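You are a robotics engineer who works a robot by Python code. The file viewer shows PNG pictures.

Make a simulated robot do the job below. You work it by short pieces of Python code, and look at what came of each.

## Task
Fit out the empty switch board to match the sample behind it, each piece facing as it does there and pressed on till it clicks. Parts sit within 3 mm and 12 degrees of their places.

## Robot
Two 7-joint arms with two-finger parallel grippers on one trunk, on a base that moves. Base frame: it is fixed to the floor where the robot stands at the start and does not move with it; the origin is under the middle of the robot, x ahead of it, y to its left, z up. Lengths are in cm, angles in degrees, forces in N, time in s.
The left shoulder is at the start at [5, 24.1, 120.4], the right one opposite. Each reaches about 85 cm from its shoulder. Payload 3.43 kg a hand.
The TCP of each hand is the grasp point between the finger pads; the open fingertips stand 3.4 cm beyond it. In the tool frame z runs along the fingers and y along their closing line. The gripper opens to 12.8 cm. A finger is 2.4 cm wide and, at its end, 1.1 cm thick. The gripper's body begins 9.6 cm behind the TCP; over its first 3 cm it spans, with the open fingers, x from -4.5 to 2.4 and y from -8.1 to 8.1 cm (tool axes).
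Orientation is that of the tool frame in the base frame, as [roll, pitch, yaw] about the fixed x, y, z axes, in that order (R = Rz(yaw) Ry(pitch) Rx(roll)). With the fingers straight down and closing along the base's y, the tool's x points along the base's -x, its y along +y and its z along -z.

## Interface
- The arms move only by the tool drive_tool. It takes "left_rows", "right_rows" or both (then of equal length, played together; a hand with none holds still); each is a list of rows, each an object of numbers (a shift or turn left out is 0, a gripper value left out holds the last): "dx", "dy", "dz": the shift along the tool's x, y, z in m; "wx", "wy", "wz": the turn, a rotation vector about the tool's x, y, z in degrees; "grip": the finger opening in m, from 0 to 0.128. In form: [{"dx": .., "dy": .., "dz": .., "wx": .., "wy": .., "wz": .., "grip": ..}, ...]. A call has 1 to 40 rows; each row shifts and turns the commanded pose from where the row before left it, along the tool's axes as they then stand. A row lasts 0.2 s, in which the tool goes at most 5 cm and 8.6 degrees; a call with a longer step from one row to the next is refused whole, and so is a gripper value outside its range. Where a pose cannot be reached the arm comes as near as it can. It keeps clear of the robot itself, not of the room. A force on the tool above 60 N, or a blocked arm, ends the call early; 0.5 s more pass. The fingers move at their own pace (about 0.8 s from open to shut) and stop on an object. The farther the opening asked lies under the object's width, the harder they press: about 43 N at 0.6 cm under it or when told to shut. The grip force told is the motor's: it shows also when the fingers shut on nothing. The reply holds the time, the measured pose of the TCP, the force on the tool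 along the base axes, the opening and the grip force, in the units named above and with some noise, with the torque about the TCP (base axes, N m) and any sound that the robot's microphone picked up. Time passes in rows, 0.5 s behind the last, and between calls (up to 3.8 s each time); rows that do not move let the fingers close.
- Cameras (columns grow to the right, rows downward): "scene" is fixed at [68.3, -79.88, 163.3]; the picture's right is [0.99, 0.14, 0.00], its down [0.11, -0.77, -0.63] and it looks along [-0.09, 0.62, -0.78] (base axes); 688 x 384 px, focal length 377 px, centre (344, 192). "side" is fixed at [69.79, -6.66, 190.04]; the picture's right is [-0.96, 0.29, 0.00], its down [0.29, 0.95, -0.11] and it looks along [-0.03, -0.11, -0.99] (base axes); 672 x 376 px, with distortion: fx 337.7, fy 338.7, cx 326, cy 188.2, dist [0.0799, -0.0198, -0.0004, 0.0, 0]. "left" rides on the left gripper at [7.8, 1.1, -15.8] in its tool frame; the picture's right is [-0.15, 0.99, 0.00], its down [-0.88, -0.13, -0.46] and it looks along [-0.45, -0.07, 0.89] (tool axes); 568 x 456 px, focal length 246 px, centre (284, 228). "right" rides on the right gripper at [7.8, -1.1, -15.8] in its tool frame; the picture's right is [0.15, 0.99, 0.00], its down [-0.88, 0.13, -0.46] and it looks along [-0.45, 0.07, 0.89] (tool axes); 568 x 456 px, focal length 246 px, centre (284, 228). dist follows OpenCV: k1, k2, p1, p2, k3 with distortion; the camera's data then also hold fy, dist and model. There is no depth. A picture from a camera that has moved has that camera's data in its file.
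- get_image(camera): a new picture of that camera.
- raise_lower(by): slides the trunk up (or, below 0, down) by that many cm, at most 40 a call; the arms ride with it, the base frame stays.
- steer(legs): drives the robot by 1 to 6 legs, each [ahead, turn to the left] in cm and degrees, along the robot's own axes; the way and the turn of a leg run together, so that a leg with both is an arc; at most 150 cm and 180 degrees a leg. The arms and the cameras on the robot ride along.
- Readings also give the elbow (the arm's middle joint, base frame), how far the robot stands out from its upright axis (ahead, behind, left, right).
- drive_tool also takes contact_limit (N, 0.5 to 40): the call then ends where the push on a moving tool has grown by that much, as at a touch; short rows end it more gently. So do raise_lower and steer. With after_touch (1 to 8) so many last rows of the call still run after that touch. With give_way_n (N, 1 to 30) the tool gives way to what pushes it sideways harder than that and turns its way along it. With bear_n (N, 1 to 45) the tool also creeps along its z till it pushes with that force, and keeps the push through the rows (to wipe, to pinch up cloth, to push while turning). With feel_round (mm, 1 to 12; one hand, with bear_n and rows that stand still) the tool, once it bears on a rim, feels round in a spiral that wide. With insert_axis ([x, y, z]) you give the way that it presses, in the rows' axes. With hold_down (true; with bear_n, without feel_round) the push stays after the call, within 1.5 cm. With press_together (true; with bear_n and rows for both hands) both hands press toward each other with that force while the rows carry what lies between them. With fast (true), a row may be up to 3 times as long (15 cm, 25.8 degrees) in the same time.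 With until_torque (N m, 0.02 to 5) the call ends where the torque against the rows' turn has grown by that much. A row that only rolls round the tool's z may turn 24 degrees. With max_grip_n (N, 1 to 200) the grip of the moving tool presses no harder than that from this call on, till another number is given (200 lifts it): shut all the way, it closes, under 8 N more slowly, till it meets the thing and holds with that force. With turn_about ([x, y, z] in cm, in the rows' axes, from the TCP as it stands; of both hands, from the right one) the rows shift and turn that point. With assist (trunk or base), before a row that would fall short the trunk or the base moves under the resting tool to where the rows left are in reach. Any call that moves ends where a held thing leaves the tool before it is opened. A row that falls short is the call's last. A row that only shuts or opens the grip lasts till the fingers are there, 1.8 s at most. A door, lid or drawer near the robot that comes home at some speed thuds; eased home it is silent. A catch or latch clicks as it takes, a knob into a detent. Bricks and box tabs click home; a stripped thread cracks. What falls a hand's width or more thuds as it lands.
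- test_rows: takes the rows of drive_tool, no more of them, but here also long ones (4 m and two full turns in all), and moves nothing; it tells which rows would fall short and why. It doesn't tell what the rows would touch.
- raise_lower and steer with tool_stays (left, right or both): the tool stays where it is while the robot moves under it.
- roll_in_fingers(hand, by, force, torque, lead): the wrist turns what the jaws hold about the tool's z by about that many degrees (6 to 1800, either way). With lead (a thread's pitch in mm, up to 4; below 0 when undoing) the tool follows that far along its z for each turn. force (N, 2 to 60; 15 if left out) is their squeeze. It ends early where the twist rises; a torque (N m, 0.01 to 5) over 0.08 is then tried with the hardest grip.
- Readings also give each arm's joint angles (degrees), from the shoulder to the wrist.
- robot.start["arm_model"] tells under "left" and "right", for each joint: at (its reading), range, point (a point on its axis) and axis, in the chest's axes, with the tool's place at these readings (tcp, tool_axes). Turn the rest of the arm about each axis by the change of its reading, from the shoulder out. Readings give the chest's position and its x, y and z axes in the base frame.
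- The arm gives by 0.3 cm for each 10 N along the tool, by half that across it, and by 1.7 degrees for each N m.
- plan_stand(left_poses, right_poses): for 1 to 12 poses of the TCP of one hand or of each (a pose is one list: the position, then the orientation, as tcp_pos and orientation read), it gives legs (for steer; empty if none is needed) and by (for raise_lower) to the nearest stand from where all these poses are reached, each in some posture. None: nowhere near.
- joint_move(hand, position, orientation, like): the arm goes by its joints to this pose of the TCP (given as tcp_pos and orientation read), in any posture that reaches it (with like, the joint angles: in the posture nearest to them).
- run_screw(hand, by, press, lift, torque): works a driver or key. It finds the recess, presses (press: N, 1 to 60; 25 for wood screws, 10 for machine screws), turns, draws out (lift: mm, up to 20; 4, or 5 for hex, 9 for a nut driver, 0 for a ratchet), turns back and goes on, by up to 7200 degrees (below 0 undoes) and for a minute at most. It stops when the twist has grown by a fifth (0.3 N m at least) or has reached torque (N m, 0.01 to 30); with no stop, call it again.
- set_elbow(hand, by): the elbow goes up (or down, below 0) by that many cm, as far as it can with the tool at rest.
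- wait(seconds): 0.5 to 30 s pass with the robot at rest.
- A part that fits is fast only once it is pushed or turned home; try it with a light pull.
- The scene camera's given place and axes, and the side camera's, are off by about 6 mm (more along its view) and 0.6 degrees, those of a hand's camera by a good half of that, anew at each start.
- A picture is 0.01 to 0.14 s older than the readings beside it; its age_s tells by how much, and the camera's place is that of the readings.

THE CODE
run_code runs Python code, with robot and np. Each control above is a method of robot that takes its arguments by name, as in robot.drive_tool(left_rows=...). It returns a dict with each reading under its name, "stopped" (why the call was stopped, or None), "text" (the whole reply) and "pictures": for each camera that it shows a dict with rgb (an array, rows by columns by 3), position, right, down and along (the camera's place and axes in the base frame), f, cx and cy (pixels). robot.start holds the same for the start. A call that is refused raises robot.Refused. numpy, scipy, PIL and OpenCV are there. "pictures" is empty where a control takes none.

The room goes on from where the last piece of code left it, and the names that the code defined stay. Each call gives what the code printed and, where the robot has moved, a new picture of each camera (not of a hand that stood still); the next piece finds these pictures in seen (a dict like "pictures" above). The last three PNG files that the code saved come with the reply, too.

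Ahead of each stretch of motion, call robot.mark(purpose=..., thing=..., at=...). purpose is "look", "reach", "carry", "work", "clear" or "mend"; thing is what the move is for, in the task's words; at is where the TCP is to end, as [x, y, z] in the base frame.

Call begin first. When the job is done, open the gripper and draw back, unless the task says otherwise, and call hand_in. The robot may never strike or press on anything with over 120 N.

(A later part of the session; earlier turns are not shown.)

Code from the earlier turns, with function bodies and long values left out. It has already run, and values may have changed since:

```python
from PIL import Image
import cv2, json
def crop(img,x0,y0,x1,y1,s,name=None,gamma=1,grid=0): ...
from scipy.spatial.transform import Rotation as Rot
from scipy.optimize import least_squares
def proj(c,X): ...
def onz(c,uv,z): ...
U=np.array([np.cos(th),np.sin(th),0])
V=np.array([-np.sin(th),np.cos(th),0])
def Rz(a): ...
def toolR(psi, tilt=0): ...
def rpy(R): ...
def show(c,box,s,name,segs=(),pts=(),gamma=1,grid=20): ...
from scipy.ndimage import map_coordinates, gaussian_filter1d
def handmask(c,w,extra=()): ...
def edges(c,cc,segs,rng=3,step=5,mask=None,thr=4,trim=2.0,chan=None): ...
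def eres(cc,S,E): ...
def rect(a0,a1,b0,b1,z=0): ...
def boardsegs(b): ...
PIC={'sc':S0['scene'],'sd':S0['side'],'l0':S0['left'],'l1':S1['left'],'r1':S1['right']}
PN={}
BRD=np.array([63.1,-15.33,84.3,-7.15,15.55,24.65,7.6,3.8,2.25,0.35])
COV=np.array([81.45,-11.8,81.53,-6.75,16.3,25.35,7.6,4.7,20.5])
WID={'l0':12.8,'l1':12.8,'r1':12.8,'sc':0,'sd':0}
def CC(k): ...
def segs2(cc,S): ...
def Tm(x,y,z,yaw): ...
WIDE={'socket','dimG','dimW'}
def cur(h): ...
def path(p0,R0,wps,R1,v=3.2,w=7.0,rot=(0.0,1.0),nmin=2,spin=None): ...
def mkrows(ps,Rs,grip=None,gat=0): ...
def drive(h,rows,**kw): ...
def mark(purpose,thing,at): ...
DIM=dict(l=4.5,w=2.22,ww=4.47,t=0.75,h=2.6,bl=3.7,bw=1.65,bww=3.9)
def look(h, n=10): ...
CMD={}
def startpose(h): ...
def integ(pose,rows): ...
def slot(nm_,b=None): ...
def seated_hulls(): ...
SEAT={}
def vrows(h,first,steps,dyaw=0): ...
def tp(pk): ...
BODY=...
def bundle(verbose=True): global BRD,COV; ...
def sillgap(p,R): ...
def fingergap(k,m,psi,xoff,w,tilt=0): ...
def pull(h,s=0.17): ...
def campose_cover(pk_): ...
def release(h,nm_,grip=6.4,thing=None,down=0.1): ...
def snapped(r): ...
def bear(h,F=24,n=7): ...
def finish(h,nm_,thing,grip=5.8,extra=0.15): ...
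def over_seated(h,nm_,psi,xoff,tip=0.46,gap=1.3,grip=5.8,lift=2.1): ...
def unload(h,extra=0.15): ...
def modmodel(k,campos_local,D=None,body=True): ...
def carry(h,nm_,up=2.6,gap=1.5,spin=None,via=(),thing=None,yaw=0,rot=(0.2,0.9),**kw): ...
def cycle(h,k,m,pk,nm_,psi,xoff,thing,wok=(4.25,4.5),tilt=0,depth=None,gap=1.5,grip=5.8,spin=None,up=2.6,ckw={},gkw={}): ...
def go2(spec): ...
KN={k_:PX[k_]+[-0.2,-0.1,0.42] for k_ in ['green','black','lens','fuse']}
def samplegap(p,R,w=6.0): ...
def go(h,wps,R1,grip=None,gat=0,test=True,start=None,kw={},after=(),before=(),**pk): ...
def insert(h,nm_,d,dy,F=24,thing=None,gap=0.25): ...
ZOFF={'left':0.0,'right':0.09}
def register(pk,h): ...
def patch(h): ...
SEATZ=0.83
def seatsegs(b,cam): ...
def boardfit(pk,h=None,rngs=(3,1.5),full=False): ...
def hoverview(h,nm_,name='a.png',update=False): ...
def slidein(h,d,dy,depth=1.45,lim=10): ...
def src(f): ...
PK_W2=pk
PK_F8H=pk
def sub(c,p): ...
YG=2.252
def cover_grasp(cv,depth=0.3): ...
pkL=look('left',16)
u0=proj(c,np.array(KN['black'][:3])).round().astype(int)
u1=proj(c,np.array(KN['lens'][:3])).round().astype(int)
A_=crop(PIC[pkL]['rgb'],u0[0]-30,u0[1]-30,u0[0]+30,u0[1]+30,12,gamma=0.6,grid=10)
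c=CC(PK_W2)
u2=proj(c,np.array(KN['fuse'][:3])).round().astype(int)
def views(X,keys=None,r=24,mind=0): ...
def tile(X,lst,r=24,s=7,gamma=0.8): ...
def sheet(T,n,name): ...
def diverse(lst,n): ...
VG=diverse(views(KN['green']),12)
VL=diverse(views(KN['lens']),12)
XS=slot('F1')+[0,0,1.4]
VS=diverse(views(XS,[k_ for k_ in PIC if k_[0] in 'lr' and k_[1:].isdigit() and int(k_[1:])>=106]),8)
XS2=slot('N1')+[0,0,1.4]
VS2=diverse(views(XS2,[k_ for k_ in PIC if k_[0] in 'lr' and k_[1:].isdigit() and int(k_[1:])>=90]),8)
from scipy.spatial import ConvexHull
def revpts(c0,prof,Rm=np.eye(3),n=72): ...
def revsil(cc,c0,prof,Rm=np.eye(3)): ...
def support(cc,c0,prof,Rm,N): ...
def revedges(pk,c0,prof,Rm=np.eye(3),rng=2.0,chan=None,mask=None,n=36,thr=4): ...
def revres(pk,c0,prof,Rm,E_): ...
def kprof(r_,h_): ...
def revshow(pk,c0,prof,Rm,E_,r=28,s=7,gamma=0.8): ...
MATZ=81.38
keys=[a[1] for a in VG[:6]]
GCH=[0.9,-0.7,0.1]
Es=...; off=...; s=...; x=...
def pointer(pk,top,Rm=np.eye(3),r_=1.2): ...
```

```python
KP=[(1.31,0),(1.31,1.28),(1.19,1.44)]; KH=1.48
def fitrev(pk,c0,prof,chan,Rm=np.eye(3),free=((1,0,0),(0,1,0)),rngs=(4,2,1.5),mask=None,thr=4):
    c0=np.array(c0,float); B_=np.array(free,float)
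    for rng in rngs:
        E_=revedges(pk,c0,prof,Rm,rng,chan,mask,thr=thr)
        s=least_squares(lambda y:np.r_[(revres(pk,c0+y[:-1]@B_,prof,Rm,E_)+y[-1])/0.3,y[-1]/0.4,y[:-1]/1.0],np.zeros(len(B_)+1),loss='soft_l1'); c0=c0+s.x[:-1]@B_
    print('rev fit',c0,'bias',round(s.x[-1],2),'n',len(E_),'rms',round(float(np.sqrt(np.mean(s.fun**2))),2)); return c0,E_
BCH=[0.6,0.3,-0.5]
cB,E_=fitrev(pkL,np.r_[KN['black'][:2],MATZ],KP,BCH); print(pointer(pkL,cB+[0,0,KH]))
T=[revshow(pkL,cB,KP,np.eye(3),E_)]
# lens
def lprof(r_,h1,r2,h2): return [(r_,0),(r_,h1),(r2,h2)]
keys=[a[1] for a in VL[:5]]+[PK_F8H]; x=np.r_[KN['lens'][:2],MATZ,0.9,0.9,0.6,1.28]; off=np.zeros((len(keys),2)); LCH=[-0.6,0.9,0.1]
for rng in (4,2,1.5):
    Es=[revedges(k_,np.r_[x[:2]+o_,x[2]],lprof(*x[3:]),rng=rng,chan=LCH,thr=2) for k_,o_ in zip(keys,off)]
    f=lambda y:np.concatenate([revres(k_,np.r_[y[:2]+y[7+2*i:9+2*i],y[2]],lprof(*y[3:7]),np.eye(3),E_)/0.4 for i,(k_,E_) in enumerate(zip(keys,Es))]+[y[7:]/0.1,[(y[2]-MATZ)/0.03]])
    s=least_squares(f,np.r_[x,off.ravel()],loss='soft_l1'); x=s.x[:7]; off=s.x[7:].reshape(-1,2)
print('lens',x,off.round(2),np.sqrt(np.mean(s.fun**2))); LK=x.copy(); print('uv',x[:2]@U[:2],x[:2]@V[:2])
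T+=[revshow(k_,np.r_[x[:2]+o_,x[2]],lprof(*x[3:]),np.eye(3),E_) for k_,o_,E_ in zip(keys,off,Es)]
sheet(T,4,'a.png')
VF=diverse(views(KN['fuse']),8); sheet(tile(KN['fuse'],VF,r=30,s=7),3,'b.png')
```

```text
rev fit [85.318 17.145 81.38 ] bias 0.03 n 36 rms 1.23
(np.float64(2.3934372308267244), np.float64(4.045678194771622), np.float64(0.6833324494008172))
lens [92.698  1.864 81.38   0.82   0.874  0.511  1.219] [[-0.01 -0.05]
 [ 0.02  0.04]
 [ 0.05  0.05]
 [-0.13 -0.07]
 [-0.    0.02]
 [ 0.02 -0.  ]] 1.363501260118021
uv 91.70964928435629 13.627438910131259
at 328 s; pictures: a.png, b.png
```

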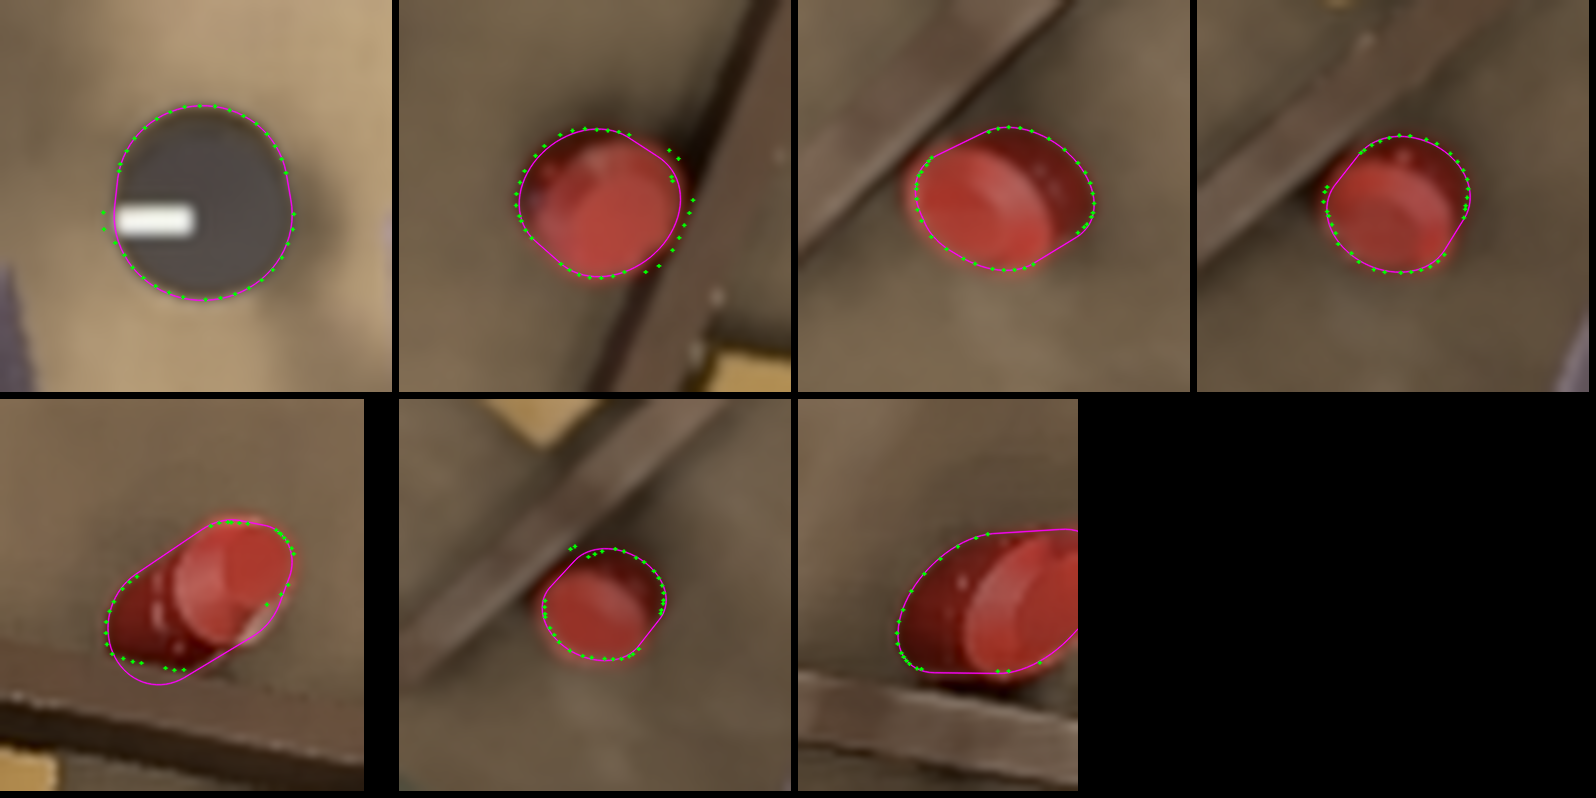

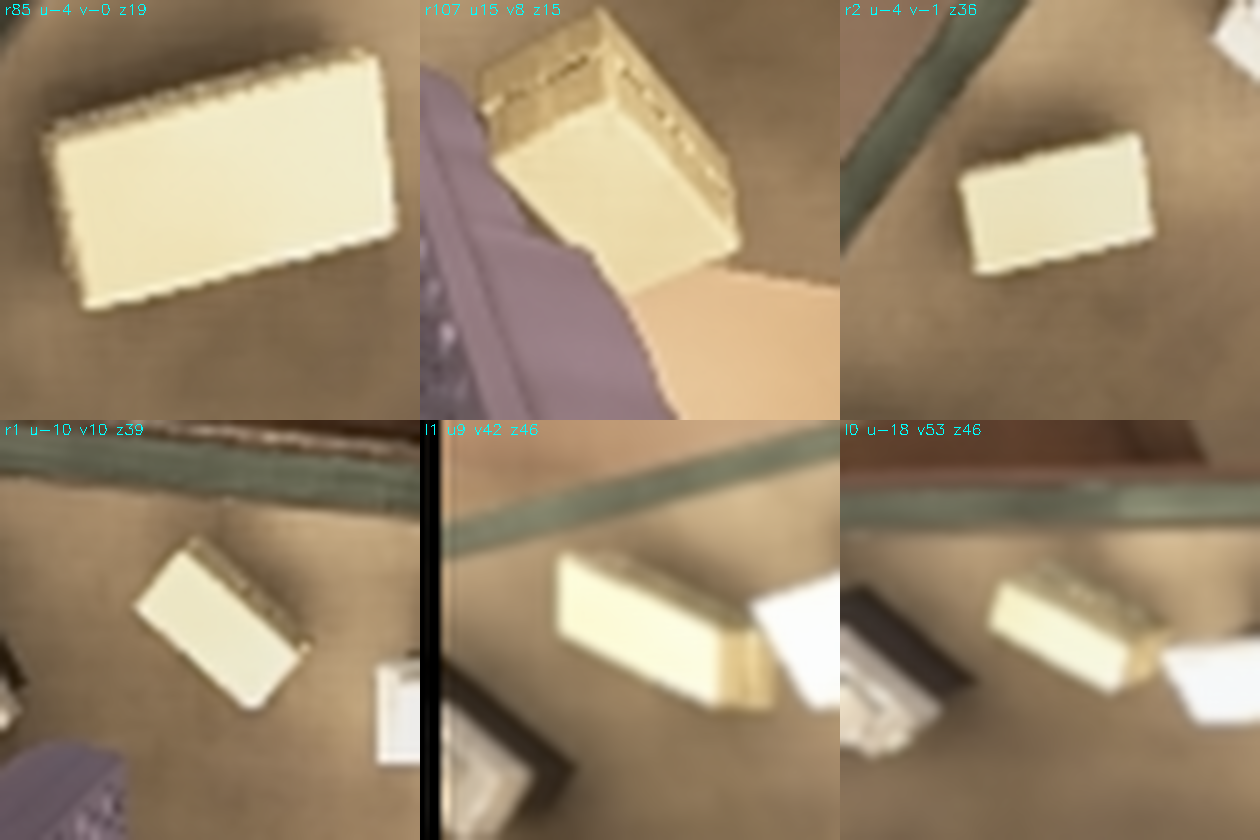

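```python
c=CC(PK_W2)
corn=onz(c,np.array([(330.3,189.7),(346.8,180.8),(363.7,202.0),(349.0,209.4)]),83.09); print(corn,np.linalg.norm(corn-np.roll(corn,1,0),axis=1))
ax=(corn[1]-corn[2]+corn[0]-corn[3]); yawF=np.degrees(np.arctan2(ax[1],ax[0])); print(corn.mean(0),yawF)
def fusesegs(x,Rm=None):
    Rm=Rz(x[3]) if Rm is None else Rm
    return np.array(rect(-x[4]/2,x[4]/2,-x[5]/2,x[5]/2))@Rm.T+x[:3]
keys=['r85',PK_W2,'r107','r2','r1']; x=np.r_[corn.mean(0),yawF,3.6,1.7]; off=np.zeros((len(keys),2))
for rng in (4,2,1.5):
    Es=[edges(PIC[k_],CC(k_),(fusesegs(x+np.r_[o_,0,0,0,0]),[-1]*4),rng=rng,step=4,mask=handmask(PIC[k_],WID.get(k_,5)),chan=[0.1,0.3,0.6],thr=6) for k_,o_ in zip(keys,off)]
    f=lambda y:np.concatenate([eres(CC(k_),fusesegs(y[:6]+np.r_[y[6+2*i:8+2*i],0,0,0,0]),E_)/0.4 for i,(k_,E_) in enumerate(zip(keys,Es))]+[y[6:]/0.1])
    s=least_squares(f,np.r_[x,off.ravel()],loss='soft_l1'); x=s.x[:6]; off=s.x[6:].reshape(-1,2)
print(x,off.round(2),[len(E_) for E_ in Es],np.sqrt(np.mean(s.fun**2))); FU=x.copy()
T=[]
for k_,o_,E_ in zip(keys,off,Es):
    xx=x+np.r_[o_,0,0,0,0]; u_=proj(CC(k_),xx[:3]); xb=xx.copy(); xb[2]=MATZ; xb[4:]+=0.2
    T.append(show(PIC[k_],(u_[0]-32,u_[1]-32,u_[0]+32,u_[1]+32),7,None,segs2(CC(k_),fusesegs(xx))+segs2(CC(k_),fusesegs(xb)),E_[:,2:4],grid=0))
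sheet([t_ for t_ in T if t_.shape==T[1].shape],3,'a.png')
```

```text
[[ 51.975 -42.471  83.09 ]
 [ 53.185 -43.732  83.09 ]
 [ 50.757 -46.021  83.09 ]
 [ 49.57  -44.877  83.09 ]] [3.402 1.747 3.337 1.649]
[ 51.372 -44.275  83.09 ] 44.170470507179104
[ 51.317 -44.268  82.956  44.285   3.37    1.763] [[-0.03  0.11]
 [-0.03 -0.04]
 [ 0.01  0.03]
 [ 0.01 -0.03]
 [ 0.04 -0.04]] [31, 10, 8, 14, 10] 0.5023941226571782
at 328 s; pictures: a.png
```

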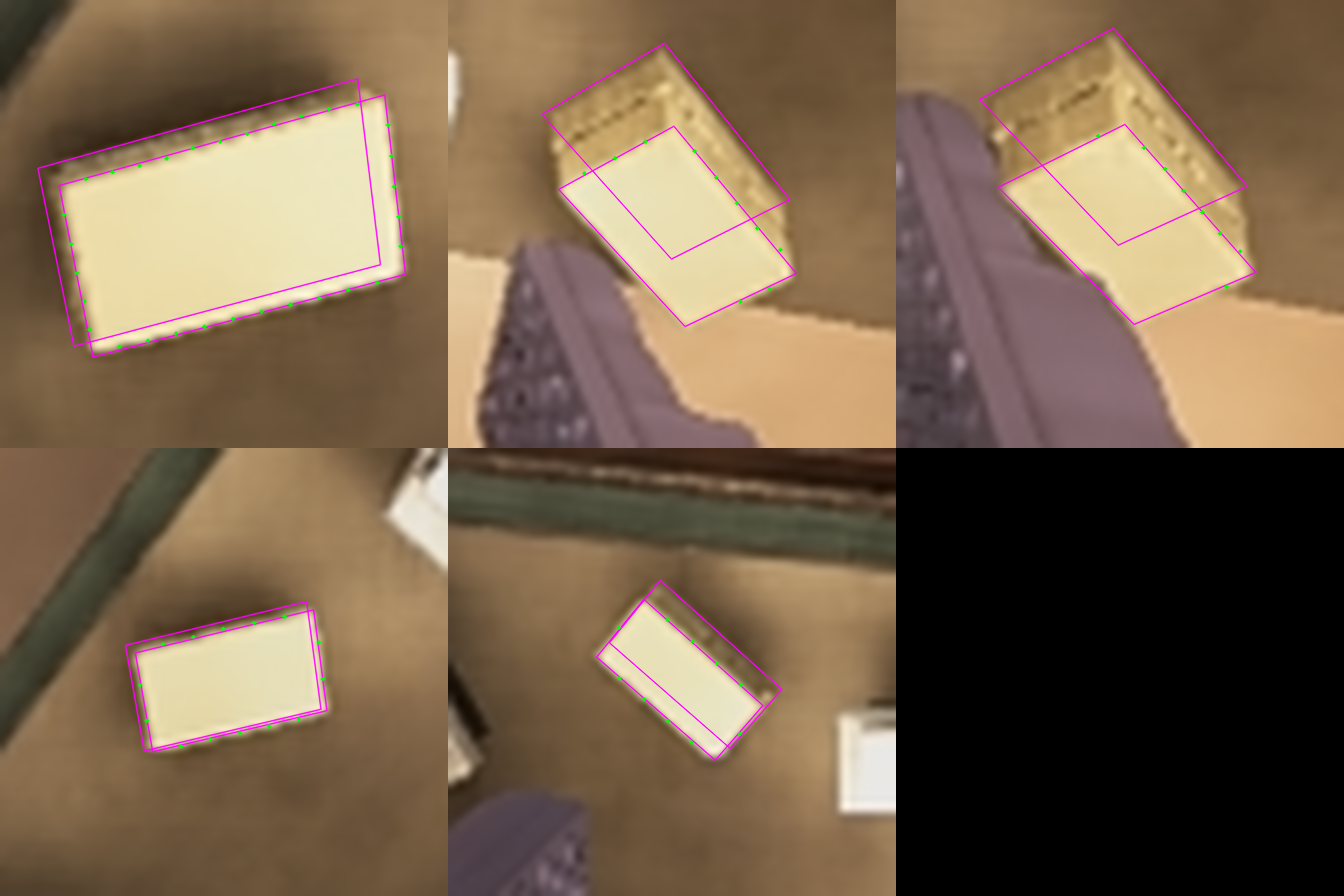

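```python
def trial(h,poses,v=4.5,w=8.4):
    p,R=startpose(h); rows=[]; idx=[]
    for p1,R1,*sp in poses:
        ps,Rs=path(p,R,[p1],R1,v=30,w=60,spin=sp[0] if sp else None); rows+=mkrows(ps,Rs); idx.append(len(rows)); p,R=ps[-1],Rs[-1]
    print(idx,robot.test_rows(**{h+'_rows':rows})['text'])
F1=slot('F1'); N1s=slot('N1'); F8=slot('F8'); F7=slot('F7')
up=np.array([0,0,1.])
trial('left',[(cB+up*3.8,toolR(-78.5)),(cB+up*11,toolR(-78.5)),(F1+up*7.5,toolR(-89.7)),(F1+up*4.4,toolR(-89.7))])
trial('left',[(N1s+up*7.5,toolR(-97)),(N1s+up*4.4,toolR(-97))])
tgc=Tm(*COV[:4])([0,YG,-0.3])+[0,0,3.4]; tgb=Tm(*BRD[:4])([0,YG,0.83])+[0,0,3.4]
trial('left',[(tgc+up*5,toolR(-97)),(tgc,toolR(-97)),(tgc+up*7,toolR(-97)),(tgb+up*3,toolR(-97)),(tgb,toolR(-97))])
tgF=np.r_[FU[:2],FU[2]-0.8+3.4]
for ps_ in (134.3,-45.7):
    trial('right',[(tgF+up*7,toolR(ps_)),(tgF,toolR(ps_))]); print(ps_,samplegap(tgF,toolR(ps_),5),samplegap(tgF+up*3,toolR(ps_),5),samplegap(tgF+up*7,toolR(ps_),5))
print(BODY.round(1).tolist() if len(BODY)<60 else (BODY.min(0),BODY.max(0),len(BODY)))
```

```text
[2, 4, 6, 8] left hand would fall short: row 5, 6, 7, 8 (row 5: the arm would meet the other arm; short by 2.0 cm and 0.0 degrees; the last pose is in reach with the trunk moved by -35.0 cm; with assist the robot looks for a place from which the rows are in reach)
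[2, 4] left hand would fall short: row 1, 2, 3, 4 (row 1: the arm would meet the other arm; short by 2.8 cm and 1.0 degrees; the last pose is in reach with the trunk moved by -35.0 cm; with assist the robot looks for a place from which the rows are in reach)
[2, 4, 6, 8, 10] left hand would fall short: row 7, 8, 9, 10 (row 7: the arm would meet the other arm; short by 4.4 cm and 0.0 degrees; the last pose is in reach with the trunk moved by -35.0 cm; with assist the robot looks for a place from which the rows are in reach)
[2, 4] every row is in reach
134.3 4.59548294998957 5.052621728741824 5.079557749563578
[3, 5] every row is in reach
-45.7 4.114453911519418 5.052621728741824 5.079557749563578
[[-4.5, -8.1, -9.6], [-4.5, -8.1, -10.6], [-4.5, -8.1, -11.6], [-4.5, -8.1, -12.6], [-4.5, 8.1, -9.6], [-4.5, 8.1, -10.6], [-4.5, 8.1, -11.6], [-4.5, 8.1, -12.6], [2.4, -8.1, -9.6], [2.4, -8.1, -10.6], [2.4, -8.1, -11.6], [2.4, -8.1, -12.6], [2.4, 8.1, -9.6], [2.4, 8.1, -10.6], [2.4, 8.1, -11.6], [2.4, 8.1, -12.6], [5.0, -3.5, -13.0], [5.0, -3.5, -18.0], [5.0, 3.5, -13.0], [5.0, 3.5, -18.0], [10.3, -3.5, -13.0], [10.3, -3.5, -18.0], [10.3, 3.5, -13.0], [10.3, 3.5, -18.0], [-1.2, -5.0, -9.6], [-1.2, -5.0, -5.0], [-1.2, 5.0, -9.6], [-1.2, 5.0, -5.0], [1.2, -5.0, -9.6], [1.2, -5.0, -5.0], [1.2, 5.0, -9.6], [1.2, 5.0, -5.0]]
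at 328 s; pictures: scene, side
```

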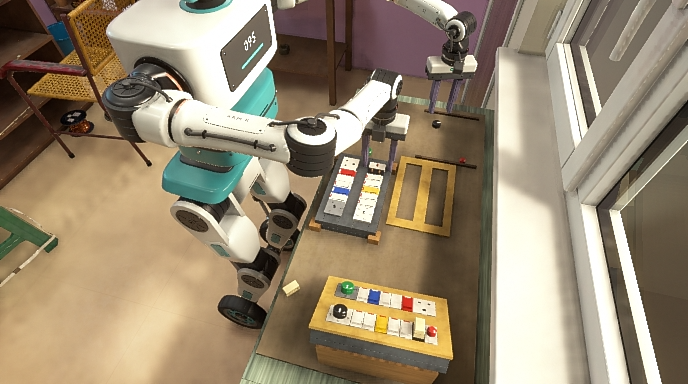

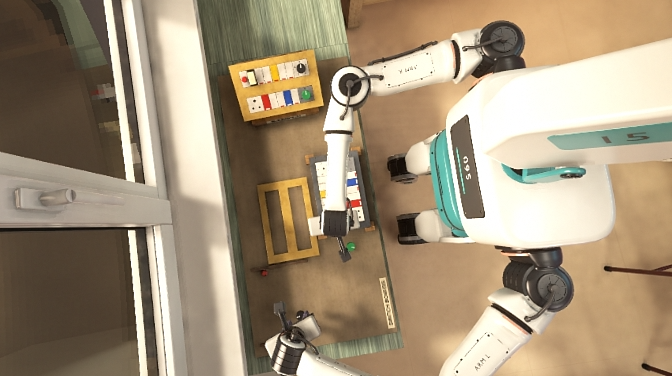

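```python
h='right'; R=toolR(FU[3]+90); p0,_=startpose(h); tg=tgF+up*2.8; d=tg-p0; d[2]=0
mark('reach','fuse',tgF)
r=go(h,[p0+up*2.4,np.r_[(p0+0.15*d)[:2],92.6],np.r_[(p0+0.55*d)[:2],93.0],np.r_[(p0+0.92*d)[:2],90.8],tg],R,grip=5.0,gat=3,rot=(0.15,0.9),after=[{}])
pkF=look('right')
trial('left',[(cB+up*3.8,toolR(-78.5)),(cB+up*11,toolR(-78.5)),(F1+up*7.5,toolR(-89.7)),(F1+up*4.4,toolR(-89.7))])
trial('left',[(N1s+up*7.5,toolR(-97)),(N1s+up*4.4,toolR(-97))])
trial('left',[(tgc+up*5,toolR(-97)),(tgc,toolR(-97)),(tgc+up*7,toolR(-97)),(tgb+up*3,toolR(-97)),(tgb,toolR(-97))])
```

```text
t 331.8 stopped None
  right [ 51.2  -44.34  88.24] uv [ 56.419 -37.475] [179.9, -0.1, 134.4] F [-0.2, -0.5, 0.3] T [0.0, 0.0, -0.01] w 4.95 0.1 q [86.2, 77.8, -104.2, 128.7, -102.0, 76.5, -91.9]
  >> ["right joints allow a turn about the tool's z of: [260.0, -80.0]", 'stops so far: 1']
  err [-0.034  0.093 -0.099] [0.145 0.007 0.016] vsCMD [-0.037  0.093 -0.098] [0.145 0.007 0.016] read-cam [-0.083 -0.166 -0.017]
[2, 4, 6, 8] every row is in reach
[2, 4] every row is in reach
[2, 4, 6, 8, 10] every row is in reach
at 332 s; pictures: scene, right, side
```

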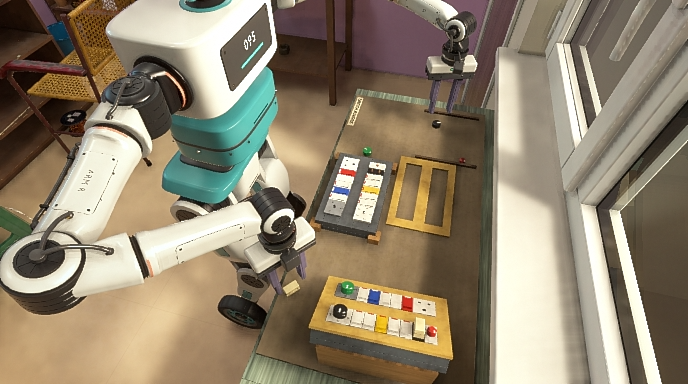

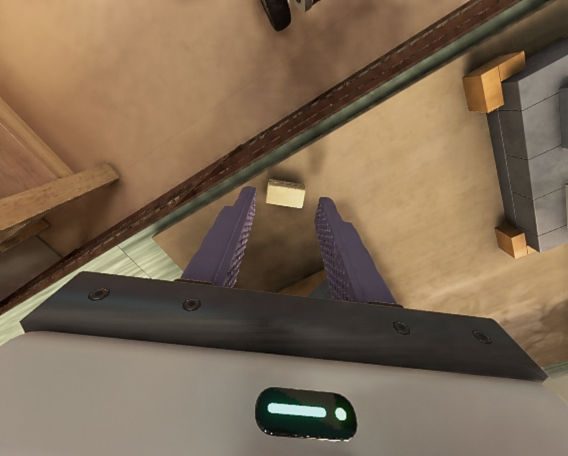

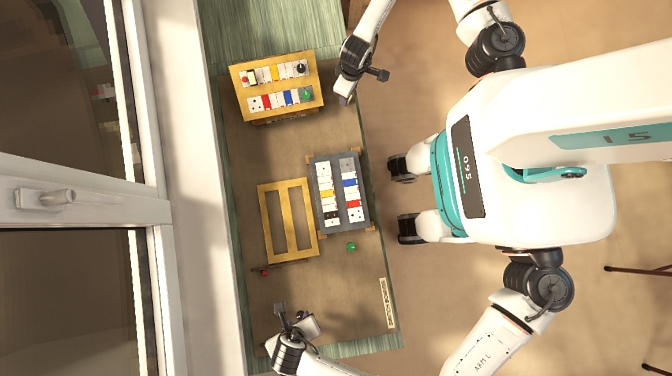

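```python
h='left'
pk=look(h,12); register(pk,h); cB,E_=fitrev(pk,cB,KP,BCH); aB=pointer(pk,cB+[0,0,KH]); print(aB)
p,R0=tp(pk); R=toolR(-78.5); tg=cB+up*(0.42+3.4)
mark('reach','black knob',tg)
r=go(h,[tg+up*1.5,tg],R,v=1.8,start=(p,startpose(h)[1]),after=[{},{'grip':0.0}])
pk2=look(h,14); register(pk2,h); p,R=tp(pk2)
c2,E_=fitrev(pk2,cB,KP,BCH,free=[R[:,0]*[1,1,0]],mask=None,rngs=(2,1.5)); print('in tool',R.T@(c2-p),pointer(pk2,c2+[0,0,KH]))
Image.fromarray(revshow(pk2,c2,KP,np.eye(3),E_,r=36,s=12)).save('a.png')
```

```text
register [ 0.042  0.026  0.052  0.024 -0.034 -0.032] n 0
rev fit [85.315 17.147 81.38 ] bias 0.01 n 34 rms 0.44
(np.float64(2.460587536060972), np.float64(3.7024287867466166), np.float64(0.6827070602815185))
t 334.1 stopped None
  left [85.3  17.15 85.11] uv [82.429 27.85 ] [179.8, 0.3, -78.4] F [0.6, -1.0, -0.1] T [-0.02, -0.01, -0.01] w 2.56 42.9 q [82.2, 43.5, -99.3, 67.1, -89.6, 74.7, -44.6]
  >> ["left joints allow a turn about the tool's z of: [120.0, -210.0]", 'stops so far: 1']
  err [-0.053 -0.017 -0.009] [0.358 0.266 0.126] vsCMD [-0.087 -0.128 -0.149] [0.434 0.403 0.119] read-cam [ 0.038  0.02  -0.081]
register [ 0.047  0.032  0.027 -0.042 -0.004 -0.01 ] n 0
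rev fit [85.313 17.154 81.38 ] bias 0.08 n 30 rms 0.75
in tool [ 0.033 -0.015  3.839] (np.float64(1.837008187228368), np.float64(3.6413653551011187), np.float64(0.49024521481414707))
at 334 s; pictures: scene, left, side, a.png
```

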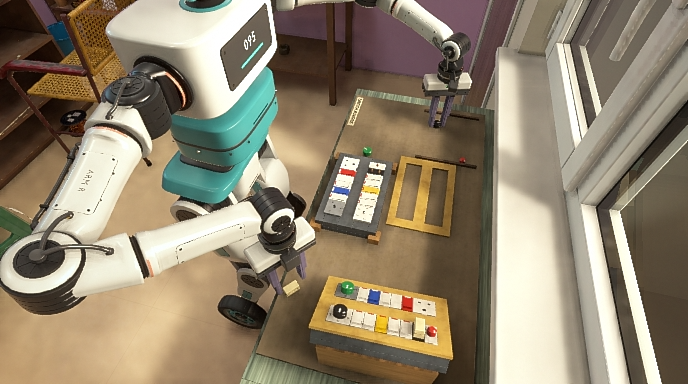

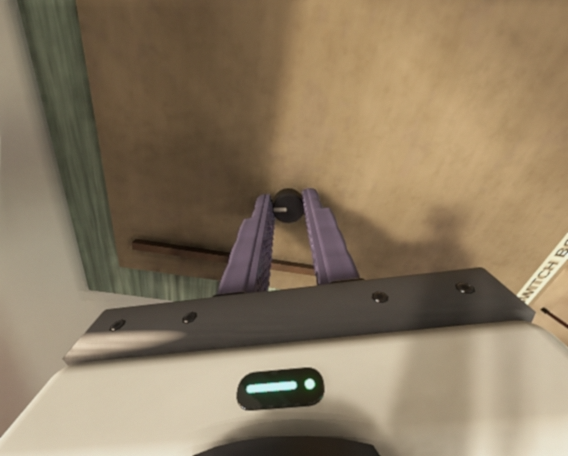

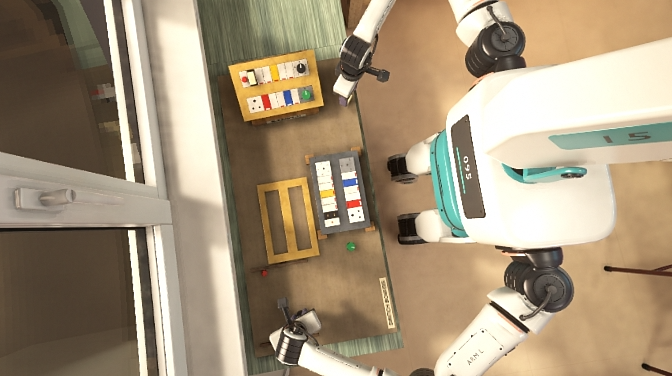

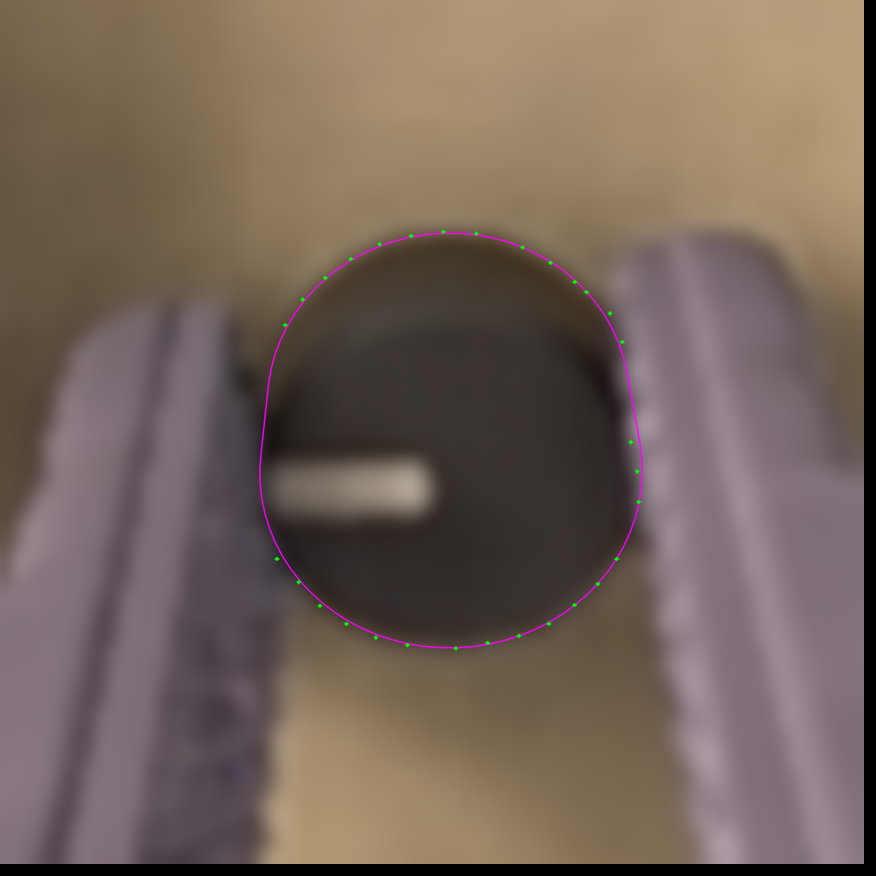

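```python
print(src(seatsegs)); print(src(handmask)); print(SEATZ)
h='left'
def hold(h,name,pk,c,yaw,ty=0.0):
    p,R=tp(pk); t=R.T@(c-p)
    if ty is not None: t[1]=ty
    Rm=R.T@Rz(yaw)
    # the pads set the part's axis square to the closing line
    zc=Rm[:,2].copy(); z2=zc.copy(); z2[1]=0; z2/=np.linalg.norm(z2); Rm=Rot.from_rotvec(np.cross(zc,z2)).as_matrix()@Rm
    SM[h]=(name,t,Rm); print('held',name,t,rpy(Rm))
SM={}
hold(h,'black',pk2,c2,3.6,ty=-0.01)
def tool_sm(h,c,yaw):
    _,t,Rm=SM[h]; R=Rz(yaw)@Rm.T; return c-R@t,R
FLZ=0.80; SHAFT=0.95
p1,R1=tool_sm(h,F1+up*(FLZ+SHAFT+1.0),BRD[3]); p0,_=startpose(h); d=p1-p0; d[2]=0
mark('carry','black knob',p1-up*(1.0+SHAFT))
r=go(h,[p0+up*2.2,np.r_[(p0+0.18*d)[:2],90.5],np.r_[(p0+0.45*d)[:2],93.3],np.r_[(p0+0.9*d)[:2],92.9],p1],R1,rot=(0.15,0.9),after=[{}])
pk=look(h,14); b,E1,E3=boardfit(pk,h,full=True); cc=CC(pk)
show(PIC[pk],(190,110,390,270),6,'a.png',segs2(cc,boardsegs(b)[0][:4])+segs2(cc,seatsegs(b,cc['position'])),np.vstack([E1,E3])[:,2:4],grid=20)
```

```text
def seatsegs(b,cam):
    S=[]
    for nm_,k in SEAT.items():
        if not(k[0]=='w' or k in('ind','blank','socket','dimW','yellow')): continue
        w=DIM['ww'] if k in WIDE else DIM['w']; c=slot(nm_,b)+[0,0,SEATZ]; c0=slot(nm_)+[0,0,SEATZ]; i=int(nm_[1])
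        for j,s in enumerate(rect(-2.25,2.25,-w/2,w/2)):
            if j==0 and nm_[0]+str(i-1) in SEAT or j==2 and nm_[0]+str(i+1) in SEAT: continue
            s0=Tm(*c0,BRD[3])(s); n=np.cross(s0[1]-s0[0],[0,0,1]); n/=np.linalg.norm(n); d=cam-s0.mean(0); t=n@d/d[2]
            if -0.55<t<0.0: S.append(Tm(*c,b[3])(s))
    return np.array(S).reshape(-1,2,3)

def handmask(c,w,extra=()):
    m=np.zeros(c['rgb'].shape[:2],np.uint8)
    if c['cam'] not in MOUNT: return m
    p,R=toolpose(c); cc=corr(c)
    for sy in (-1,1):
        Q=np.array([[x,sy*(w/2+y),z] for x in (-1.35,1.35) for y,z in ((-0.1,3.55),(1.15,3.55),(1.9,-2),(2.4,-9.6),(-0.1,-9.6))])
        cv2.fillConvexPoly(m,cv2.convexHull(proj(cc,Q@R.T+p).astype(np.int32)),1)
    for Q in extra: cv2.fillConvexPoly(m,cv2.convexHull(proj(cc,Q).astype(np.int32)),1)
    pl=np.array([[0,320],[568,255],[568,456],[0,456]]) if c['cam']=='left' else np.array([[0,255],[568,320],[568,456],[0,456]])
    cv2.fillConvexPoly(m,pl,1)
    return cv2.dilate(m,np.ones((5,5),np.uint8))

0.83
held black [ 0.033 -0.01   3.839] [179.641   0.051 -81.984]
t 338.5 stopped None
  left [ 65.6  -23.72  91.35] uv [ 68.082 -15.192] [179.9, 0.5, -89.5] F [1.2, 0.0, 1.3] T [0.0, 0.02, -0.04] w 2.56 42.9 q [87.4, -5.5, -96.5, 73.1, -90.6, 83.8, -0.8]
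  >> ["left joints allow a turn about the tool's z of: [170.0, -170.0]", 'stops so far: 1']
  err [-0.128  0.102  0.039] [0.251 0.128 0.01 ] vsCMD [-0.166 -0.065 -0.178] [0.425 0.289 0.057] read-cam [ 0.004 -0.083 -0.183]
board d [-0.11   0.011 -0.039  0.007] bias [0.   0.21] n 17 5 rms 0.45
at 339 s; pictures: scene, left, side, a.png
```

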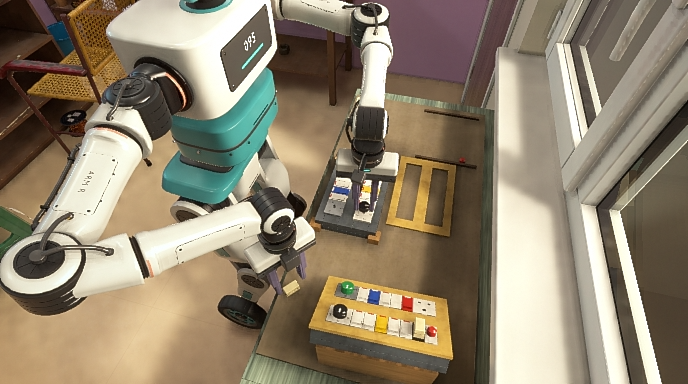

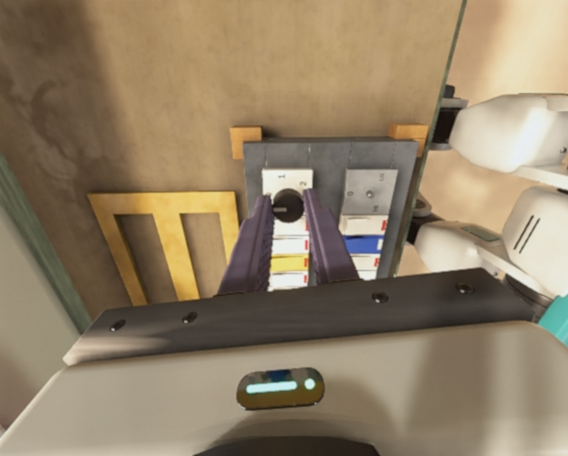

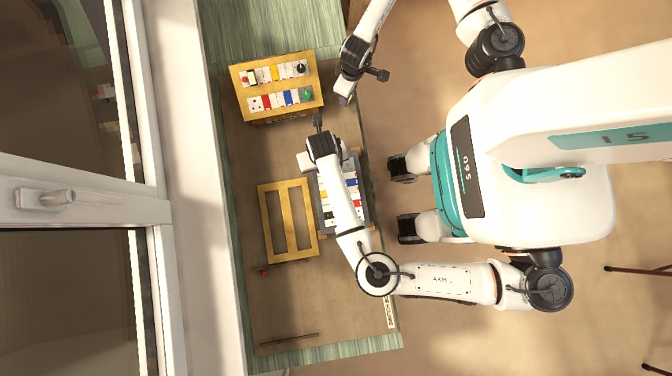

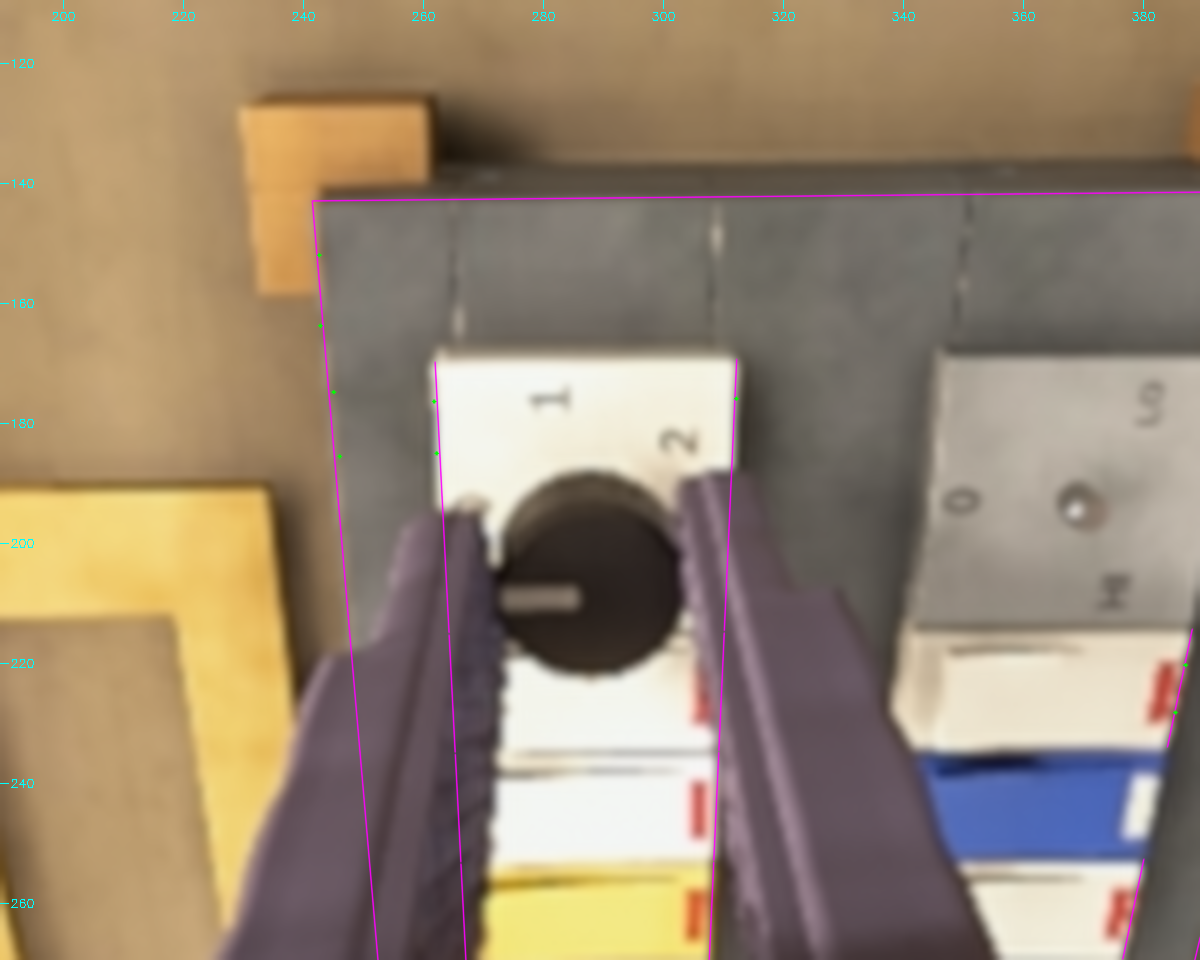

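```python
print(SEAT)
WHITE=lambda k:(k[0]=='w' or k in('ind','blank','socket','dimW'))
def flsegs(b,cam,withcover=False):
    """white flanges' top edges that show against something darker; (seg, sigma)"""
    S=[];W=[]
    for nm_,k in SEAT.items():
        if not WHITE(k): continue
        w=DIM['ww'] if k in WIDE else DIM['w']; i=int(nm_[1])
        for j,s in enumerate(rect(-2.25,2.25,-w/2,w/2)):
            s=np.array(s,float); nb=SEAT.get(nm_[0]+str(i-1 if j==0 else i+1)) if j in(0,2) else None
            if nb is not None and WHITE(nb): continue
            s0=Tm(*(slot(nm_)+[0,0,SEATZ]),BRD[3])(s); n=np.cross(s0[1]-s0[0],[0,0,1]); n/=np.linalg.norm(n); d=cam-s0.mean(0); t=n@d/d[2]
            sig=0.4; dz=0
            if nb is not None:
                if abs(t)>0.6: s[:,0]=np.minimum(s[:,0],0)
                sig=0.45
            elif t>0 and not withcover:
                if t>0.22: continue
                dz=-0.2; sig=0.4+3*t
            elif t<-0.6: continue
            S.append(Tm(*(slot(nm_,b)+[0,0,SEATZ+dz]),b[3])(s)); W.append(sig)
    return np.array(S).reshape(-1,2,3),np.array(W)
def fullfit(pk,h,hulls=(),rngs=(3,1.5),b0=None,withcover=False,quiet=False,zs=0.08):
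    b=(BRD if b0 is None else b0).copy(); bp=b.copy(); cc=CC(pk); cam=cc['position']; m=handmask(PIC[pk],WID[pk],list(hulls)); m1=handmask(PIC[pk],WID[pk],list(hulls)+seated_hulls())
    bp[2]-=ZOFF.get(h,0)*(pk not in PN)
    for rng in rngs:
        S,pol=boardsegs(b); S=S[:4]; out=[np.cross(S[i,1]-S[i,0],[0,0,1])@(cam-S[i,0])<0 for i in range(4)]
        E1=edges(PIC[pk],cc,(S,[pol[i] if out[i] else -1 for i in range(4)]),rng=rng,mask=m1,step=7,thr=3)
        if withcover: E1=E1[:0]
        S2,W2=flsegs(b,cam,withcover); E2=edges(PIC[pk],cc,(S2,[-1]*len(S2)),rng=rng,mask=m,step=5,thr=9,trim=1.5,chan=[0.3,0.3,0.4])
        def f(x):
            bb=np.r_[x[:4],BRD[4:]]
            return np.r_[eres(cc,boardsegs(bb)[0],E1)/0.7,(eres(cc,flsegs(bb,cam,withcover)[0],E2)+x[4])/W2[E2[:,0].astype(int)],(x[:4]-bp[:4])/[.2,.2,zs,.3],(x[4]-0.1)/0.25]
        s=least_squares(f,np.r_[b[:4],0],loss='soft_l1'); b[:4]=s.x[:4]
    if not quiet: print('board d',b[:4]-BRD[:4],'bias',s.x[4:].round(2),'n',len(E1),len(E2),'rms',round(float(np.sqrt(np.mean(s.fun**2))),2))
    return b,E1,E2
def sm_pose(h,pk):
    p,R=tp(pk); _,t,Rm=SM[h]; return R@t+p,R@Rm
def smview(h,nm_,prof,chan,name='a.png',pk=None,box=(220,130,400,270),refit=True,withcover=False,hulls=()):
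    pk=pk or look(h,14); c,Rw=sm_pose(h,pk); cc=CC(pk); p,R=tp(pk)
    c2,E0=fitrev(pk,c,prof,chan,Rm=Rw,free=[R[:,0]],rngs=(1.5,1.2)) if refit else (c,np.zeros((0,4)))
    b,E1,E2=fullfit(pk,h,[revpts(c,prof,Rw)]+list(hulls),withcover=withcover); d=slot(nm_,b)+[0,0,FLZ]-c
    dy=(b[3]-np.degrees(np.arctan2(Rw[1,0],Rw[0,0]))+180)%360-180
    print('to seat du,dv,dz',np.array([d@U,d@V,d[2]]),'dyaw',round(dy,2),'tilt',np.degrees(np.array([Rw[:,2]@U,Rw[:,2]@V])),'slip x',round(float((c2-c)@R[:,0]),3))
    S=revsil(cc,c,prof,Rw)
    show(PIC[pk],box,6,name,segs2(cc,boardsegs(b)[0][:4])+segs2(cc,flsegs(b,cc['position'],withcover)[0])+list(zip(S,np.roll(S,1,0))),np.vstack([E1[:,2:4],E2[:,2:4],E0[:,:2],proj(cc,slot('N1',b)+[[0,0,FLZ],[0,0,FLZ+SHAFT]])]),grid=0)
    return pk,b,d,dy
PK_K1=pk
pk,b,d,dy=smview('left','F1',KP,[0.33,0.33,0.33],pk=PK_K1)
# check the shafts against the model in earlier close-ups
T=[]
for k_ in ('r124','r123','r107','r112'):
    bb=fullfit(k_,'right')[0]; cc=CC(k_)
    for nm_ in ('F1','N1'):
        c0=slot(nm_,bb)+[0,0,FLZ]; u_=proj(cc,c0+[0,0,.4])
        if 30<u_[0]<540 and 30<u_[1]<280: T.append(revshow(k_,c0,[(0.3,0),(0.3,SHAFT)],np.eye(3),np.zeros((0,4)),r=16,s=10))
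sheet(T,4,'b.png')
```

```text
{'F6': 'w5', 'F7': 'holder', 'N5': 'blank', 'N4': 'w7', 'N3': 'blue', 'N2': 'w8', 'N1': 'dimG', 'F3': 'w6', 'N7': 'socket', 'F5': 'w1', 'F4': 'yellow', 'F1': 'dimW', 'F2': 'w2', 'N6': 'red', 'F8': 'ind'}
rev fit [ 65.597 -23.634  87.693] bias -0.12 n 34 rms 1.16
board d [-0.088  0.002  0.029 -0.021] bias [-0.08] n 44 24 rms 0.53
to seat du,dv,dz [ 0.06  -0.111 -1.959] dyaw -0.03 tilt [ 0.159 -0.233] slip x 0.005
board d [-0.014  0.088  0.039 -0.421] bias [0.14] n 77 69 rms 0.71
board d [-0.041 -0.042  0.033 -0.193] bias [-0.05] n 72 67 rms 0.95
board d [ 0.086  0.061 -0.024 -0.126] bias [0.11] n 51 3 rms 0.2
board d [-0.006 -0.039  0.037 -0.173] bias [-0.44] n 75 120 rms 1.15
at 339 s; pictures: a.png, b.png
```

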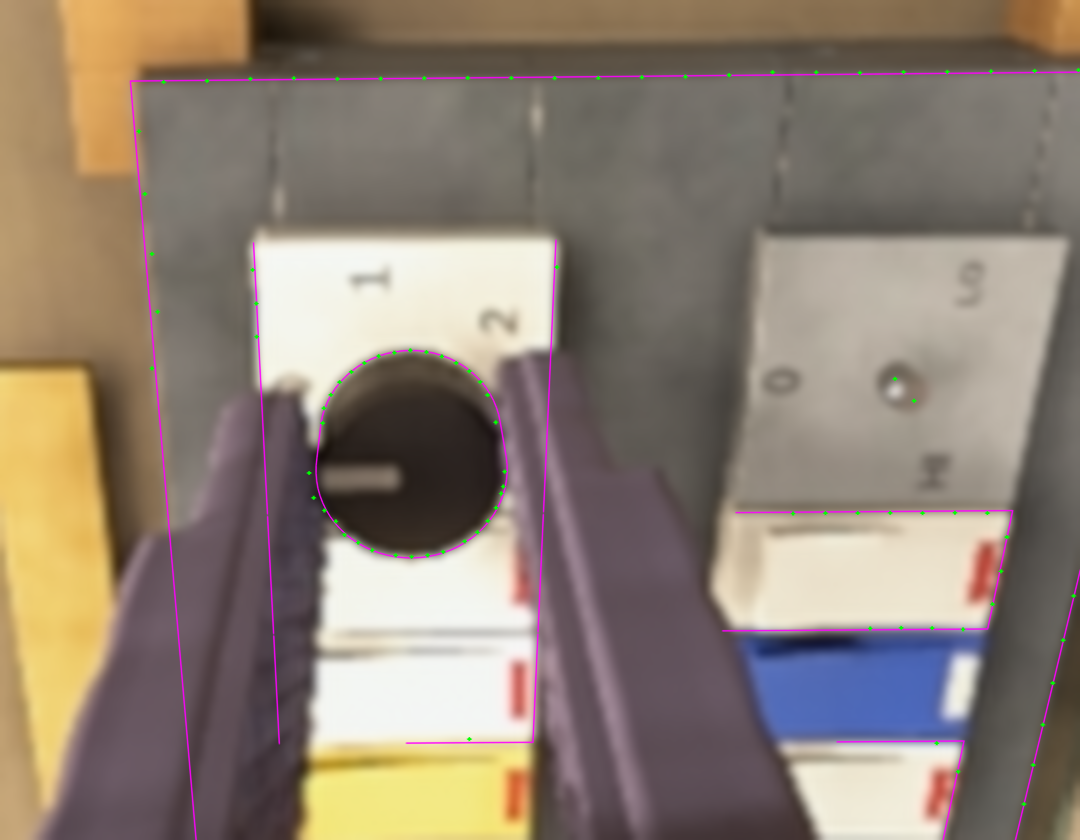

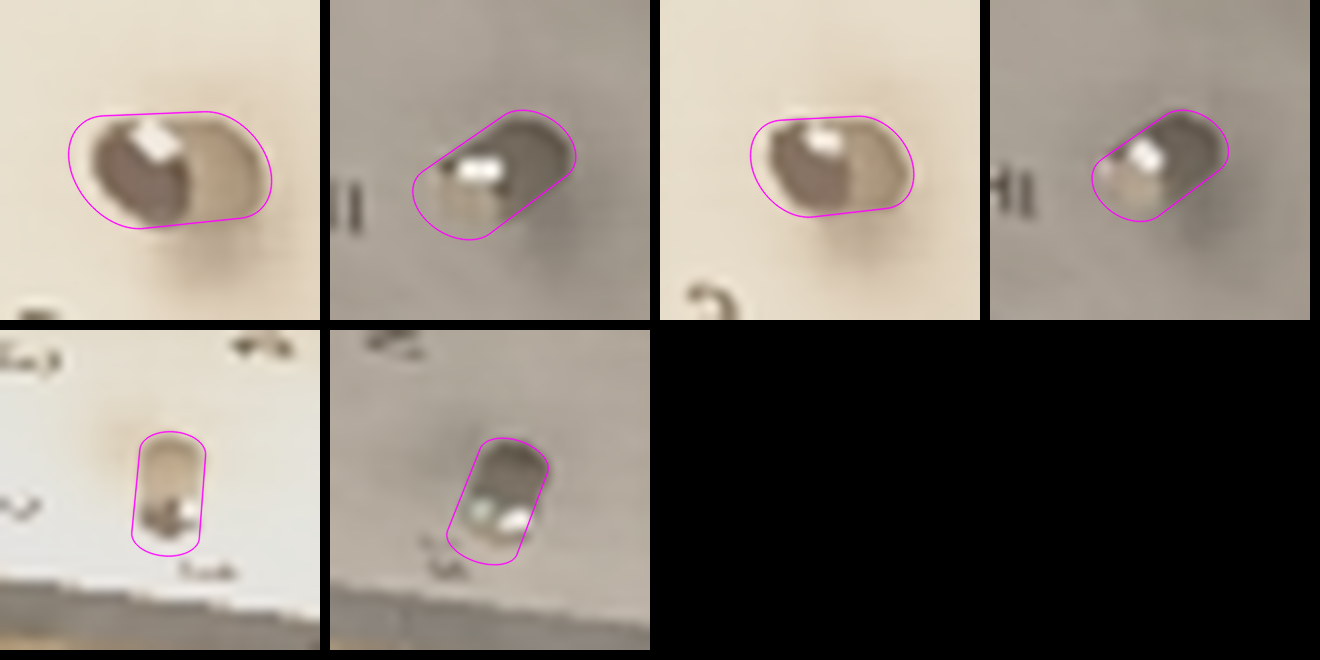

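```python
SHAFT=0.76
def lower_sm(h,d,dy,stop):
    n=max(2,int(np.ceil(np.linalg.norm(d+[0,0,stop])/0.6))); p,R=cur(h); s=np.linspace(0,1,n+1); sl=np.minimum(1,s*2)
    ps=[p+np.r_[d[:2]*a,(d[2]+stop)*b_] for a,b_ in zip(sl,s)]; R0=startpose(h)[1]; Rs=[Rz(dy*a)@R0 for a in sl]
    rows=mkrows(ps,Rs)+[{}]; r=drive(h,rows); CMD[h]=integ(CMD[h],rows); return r
def slide_sm(h,d,dy,end=0.15,lim=6,step=0.14):
    tot=-d[2]-end; n=max(1,int(np.ceil(tot/step)))
    r=drive(h,vrows(h,[d[0],d[1],0],[tot/n]*n,dy),contact_limit=lim); CMD[h]=cur(h); return r
h='left'; GREY=[0.33,0.33,0.33]
mark('work','black knob',cur(h)[0]+d)
lower_sm(h,d,dy,SHAFT+0.25)
pk,b,d,dy=smview(h,'F1',KP,GREY,'b.png')
if np.hypot(d[0],d[1])<0.2:
    r=slide_sm(h,d,0)
    pk,b,d,dy=smview(h,'F1',KP,GREY)
```

```text
t 339.2 stopped None
  left [ 65.61 -23.87  90.53] uv [ 68.111 -15.34 ] [179.9, 0.4, -89.4] F [0.3, -0.2, 0.4] T [-0.02, 0.06, -0.02] w 2.56 42.9 q [86.5, -5.8, -97.1, 72.7, -91.2, 83.0, -0.8]
  >> ["left joints allow a turn about the tool's z of: [170.0, -170.0]", 'stops so far: 1']
rev fit [ 65.624 -23.806  86.769] bias 0.02 n 33 rms 1.25
board d [ 0.022 -0.039 -0.067 -0.113] bias [-0.17] n 45 23 rms 0.63
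to seat du,dv,dz [ 0.113  0.03  -1.132] dyaw -0.0 tilt [0.069 0.012] slip x -0.002
t 341.3 stopped None
  left [ 65.69 -23.83  89.67] uv [ 68.185 -15.29 ] [179.9, 0.5, -89.4] F [0.5, 0.0, 0.6] T [-0.02, -0.01, -0.01] w 2.56 42.7 q [85.6, -5.9, -97.7, 72.1, -91.8, 82.2, -1.2]
  >> ["left joints allow a turn about the tool's z of: [170.0, -170.0]", 'stops so far: 1']
rev fit [ 65.617 -23.74   85.828] bias -0.01 n 32 rms 1.07
board d [-0.144 -0.005 -0.059 -0.075] bias [-0.13] n 45 19 rms 0.59
to seat du,dv,dz [-0.034 -0.038 -0.182] dyaw -0.11 tilt [ 0.223 -0.121] slip x 0.016
at 341 s; pictures: scene, left, side, b.png, a.png
```

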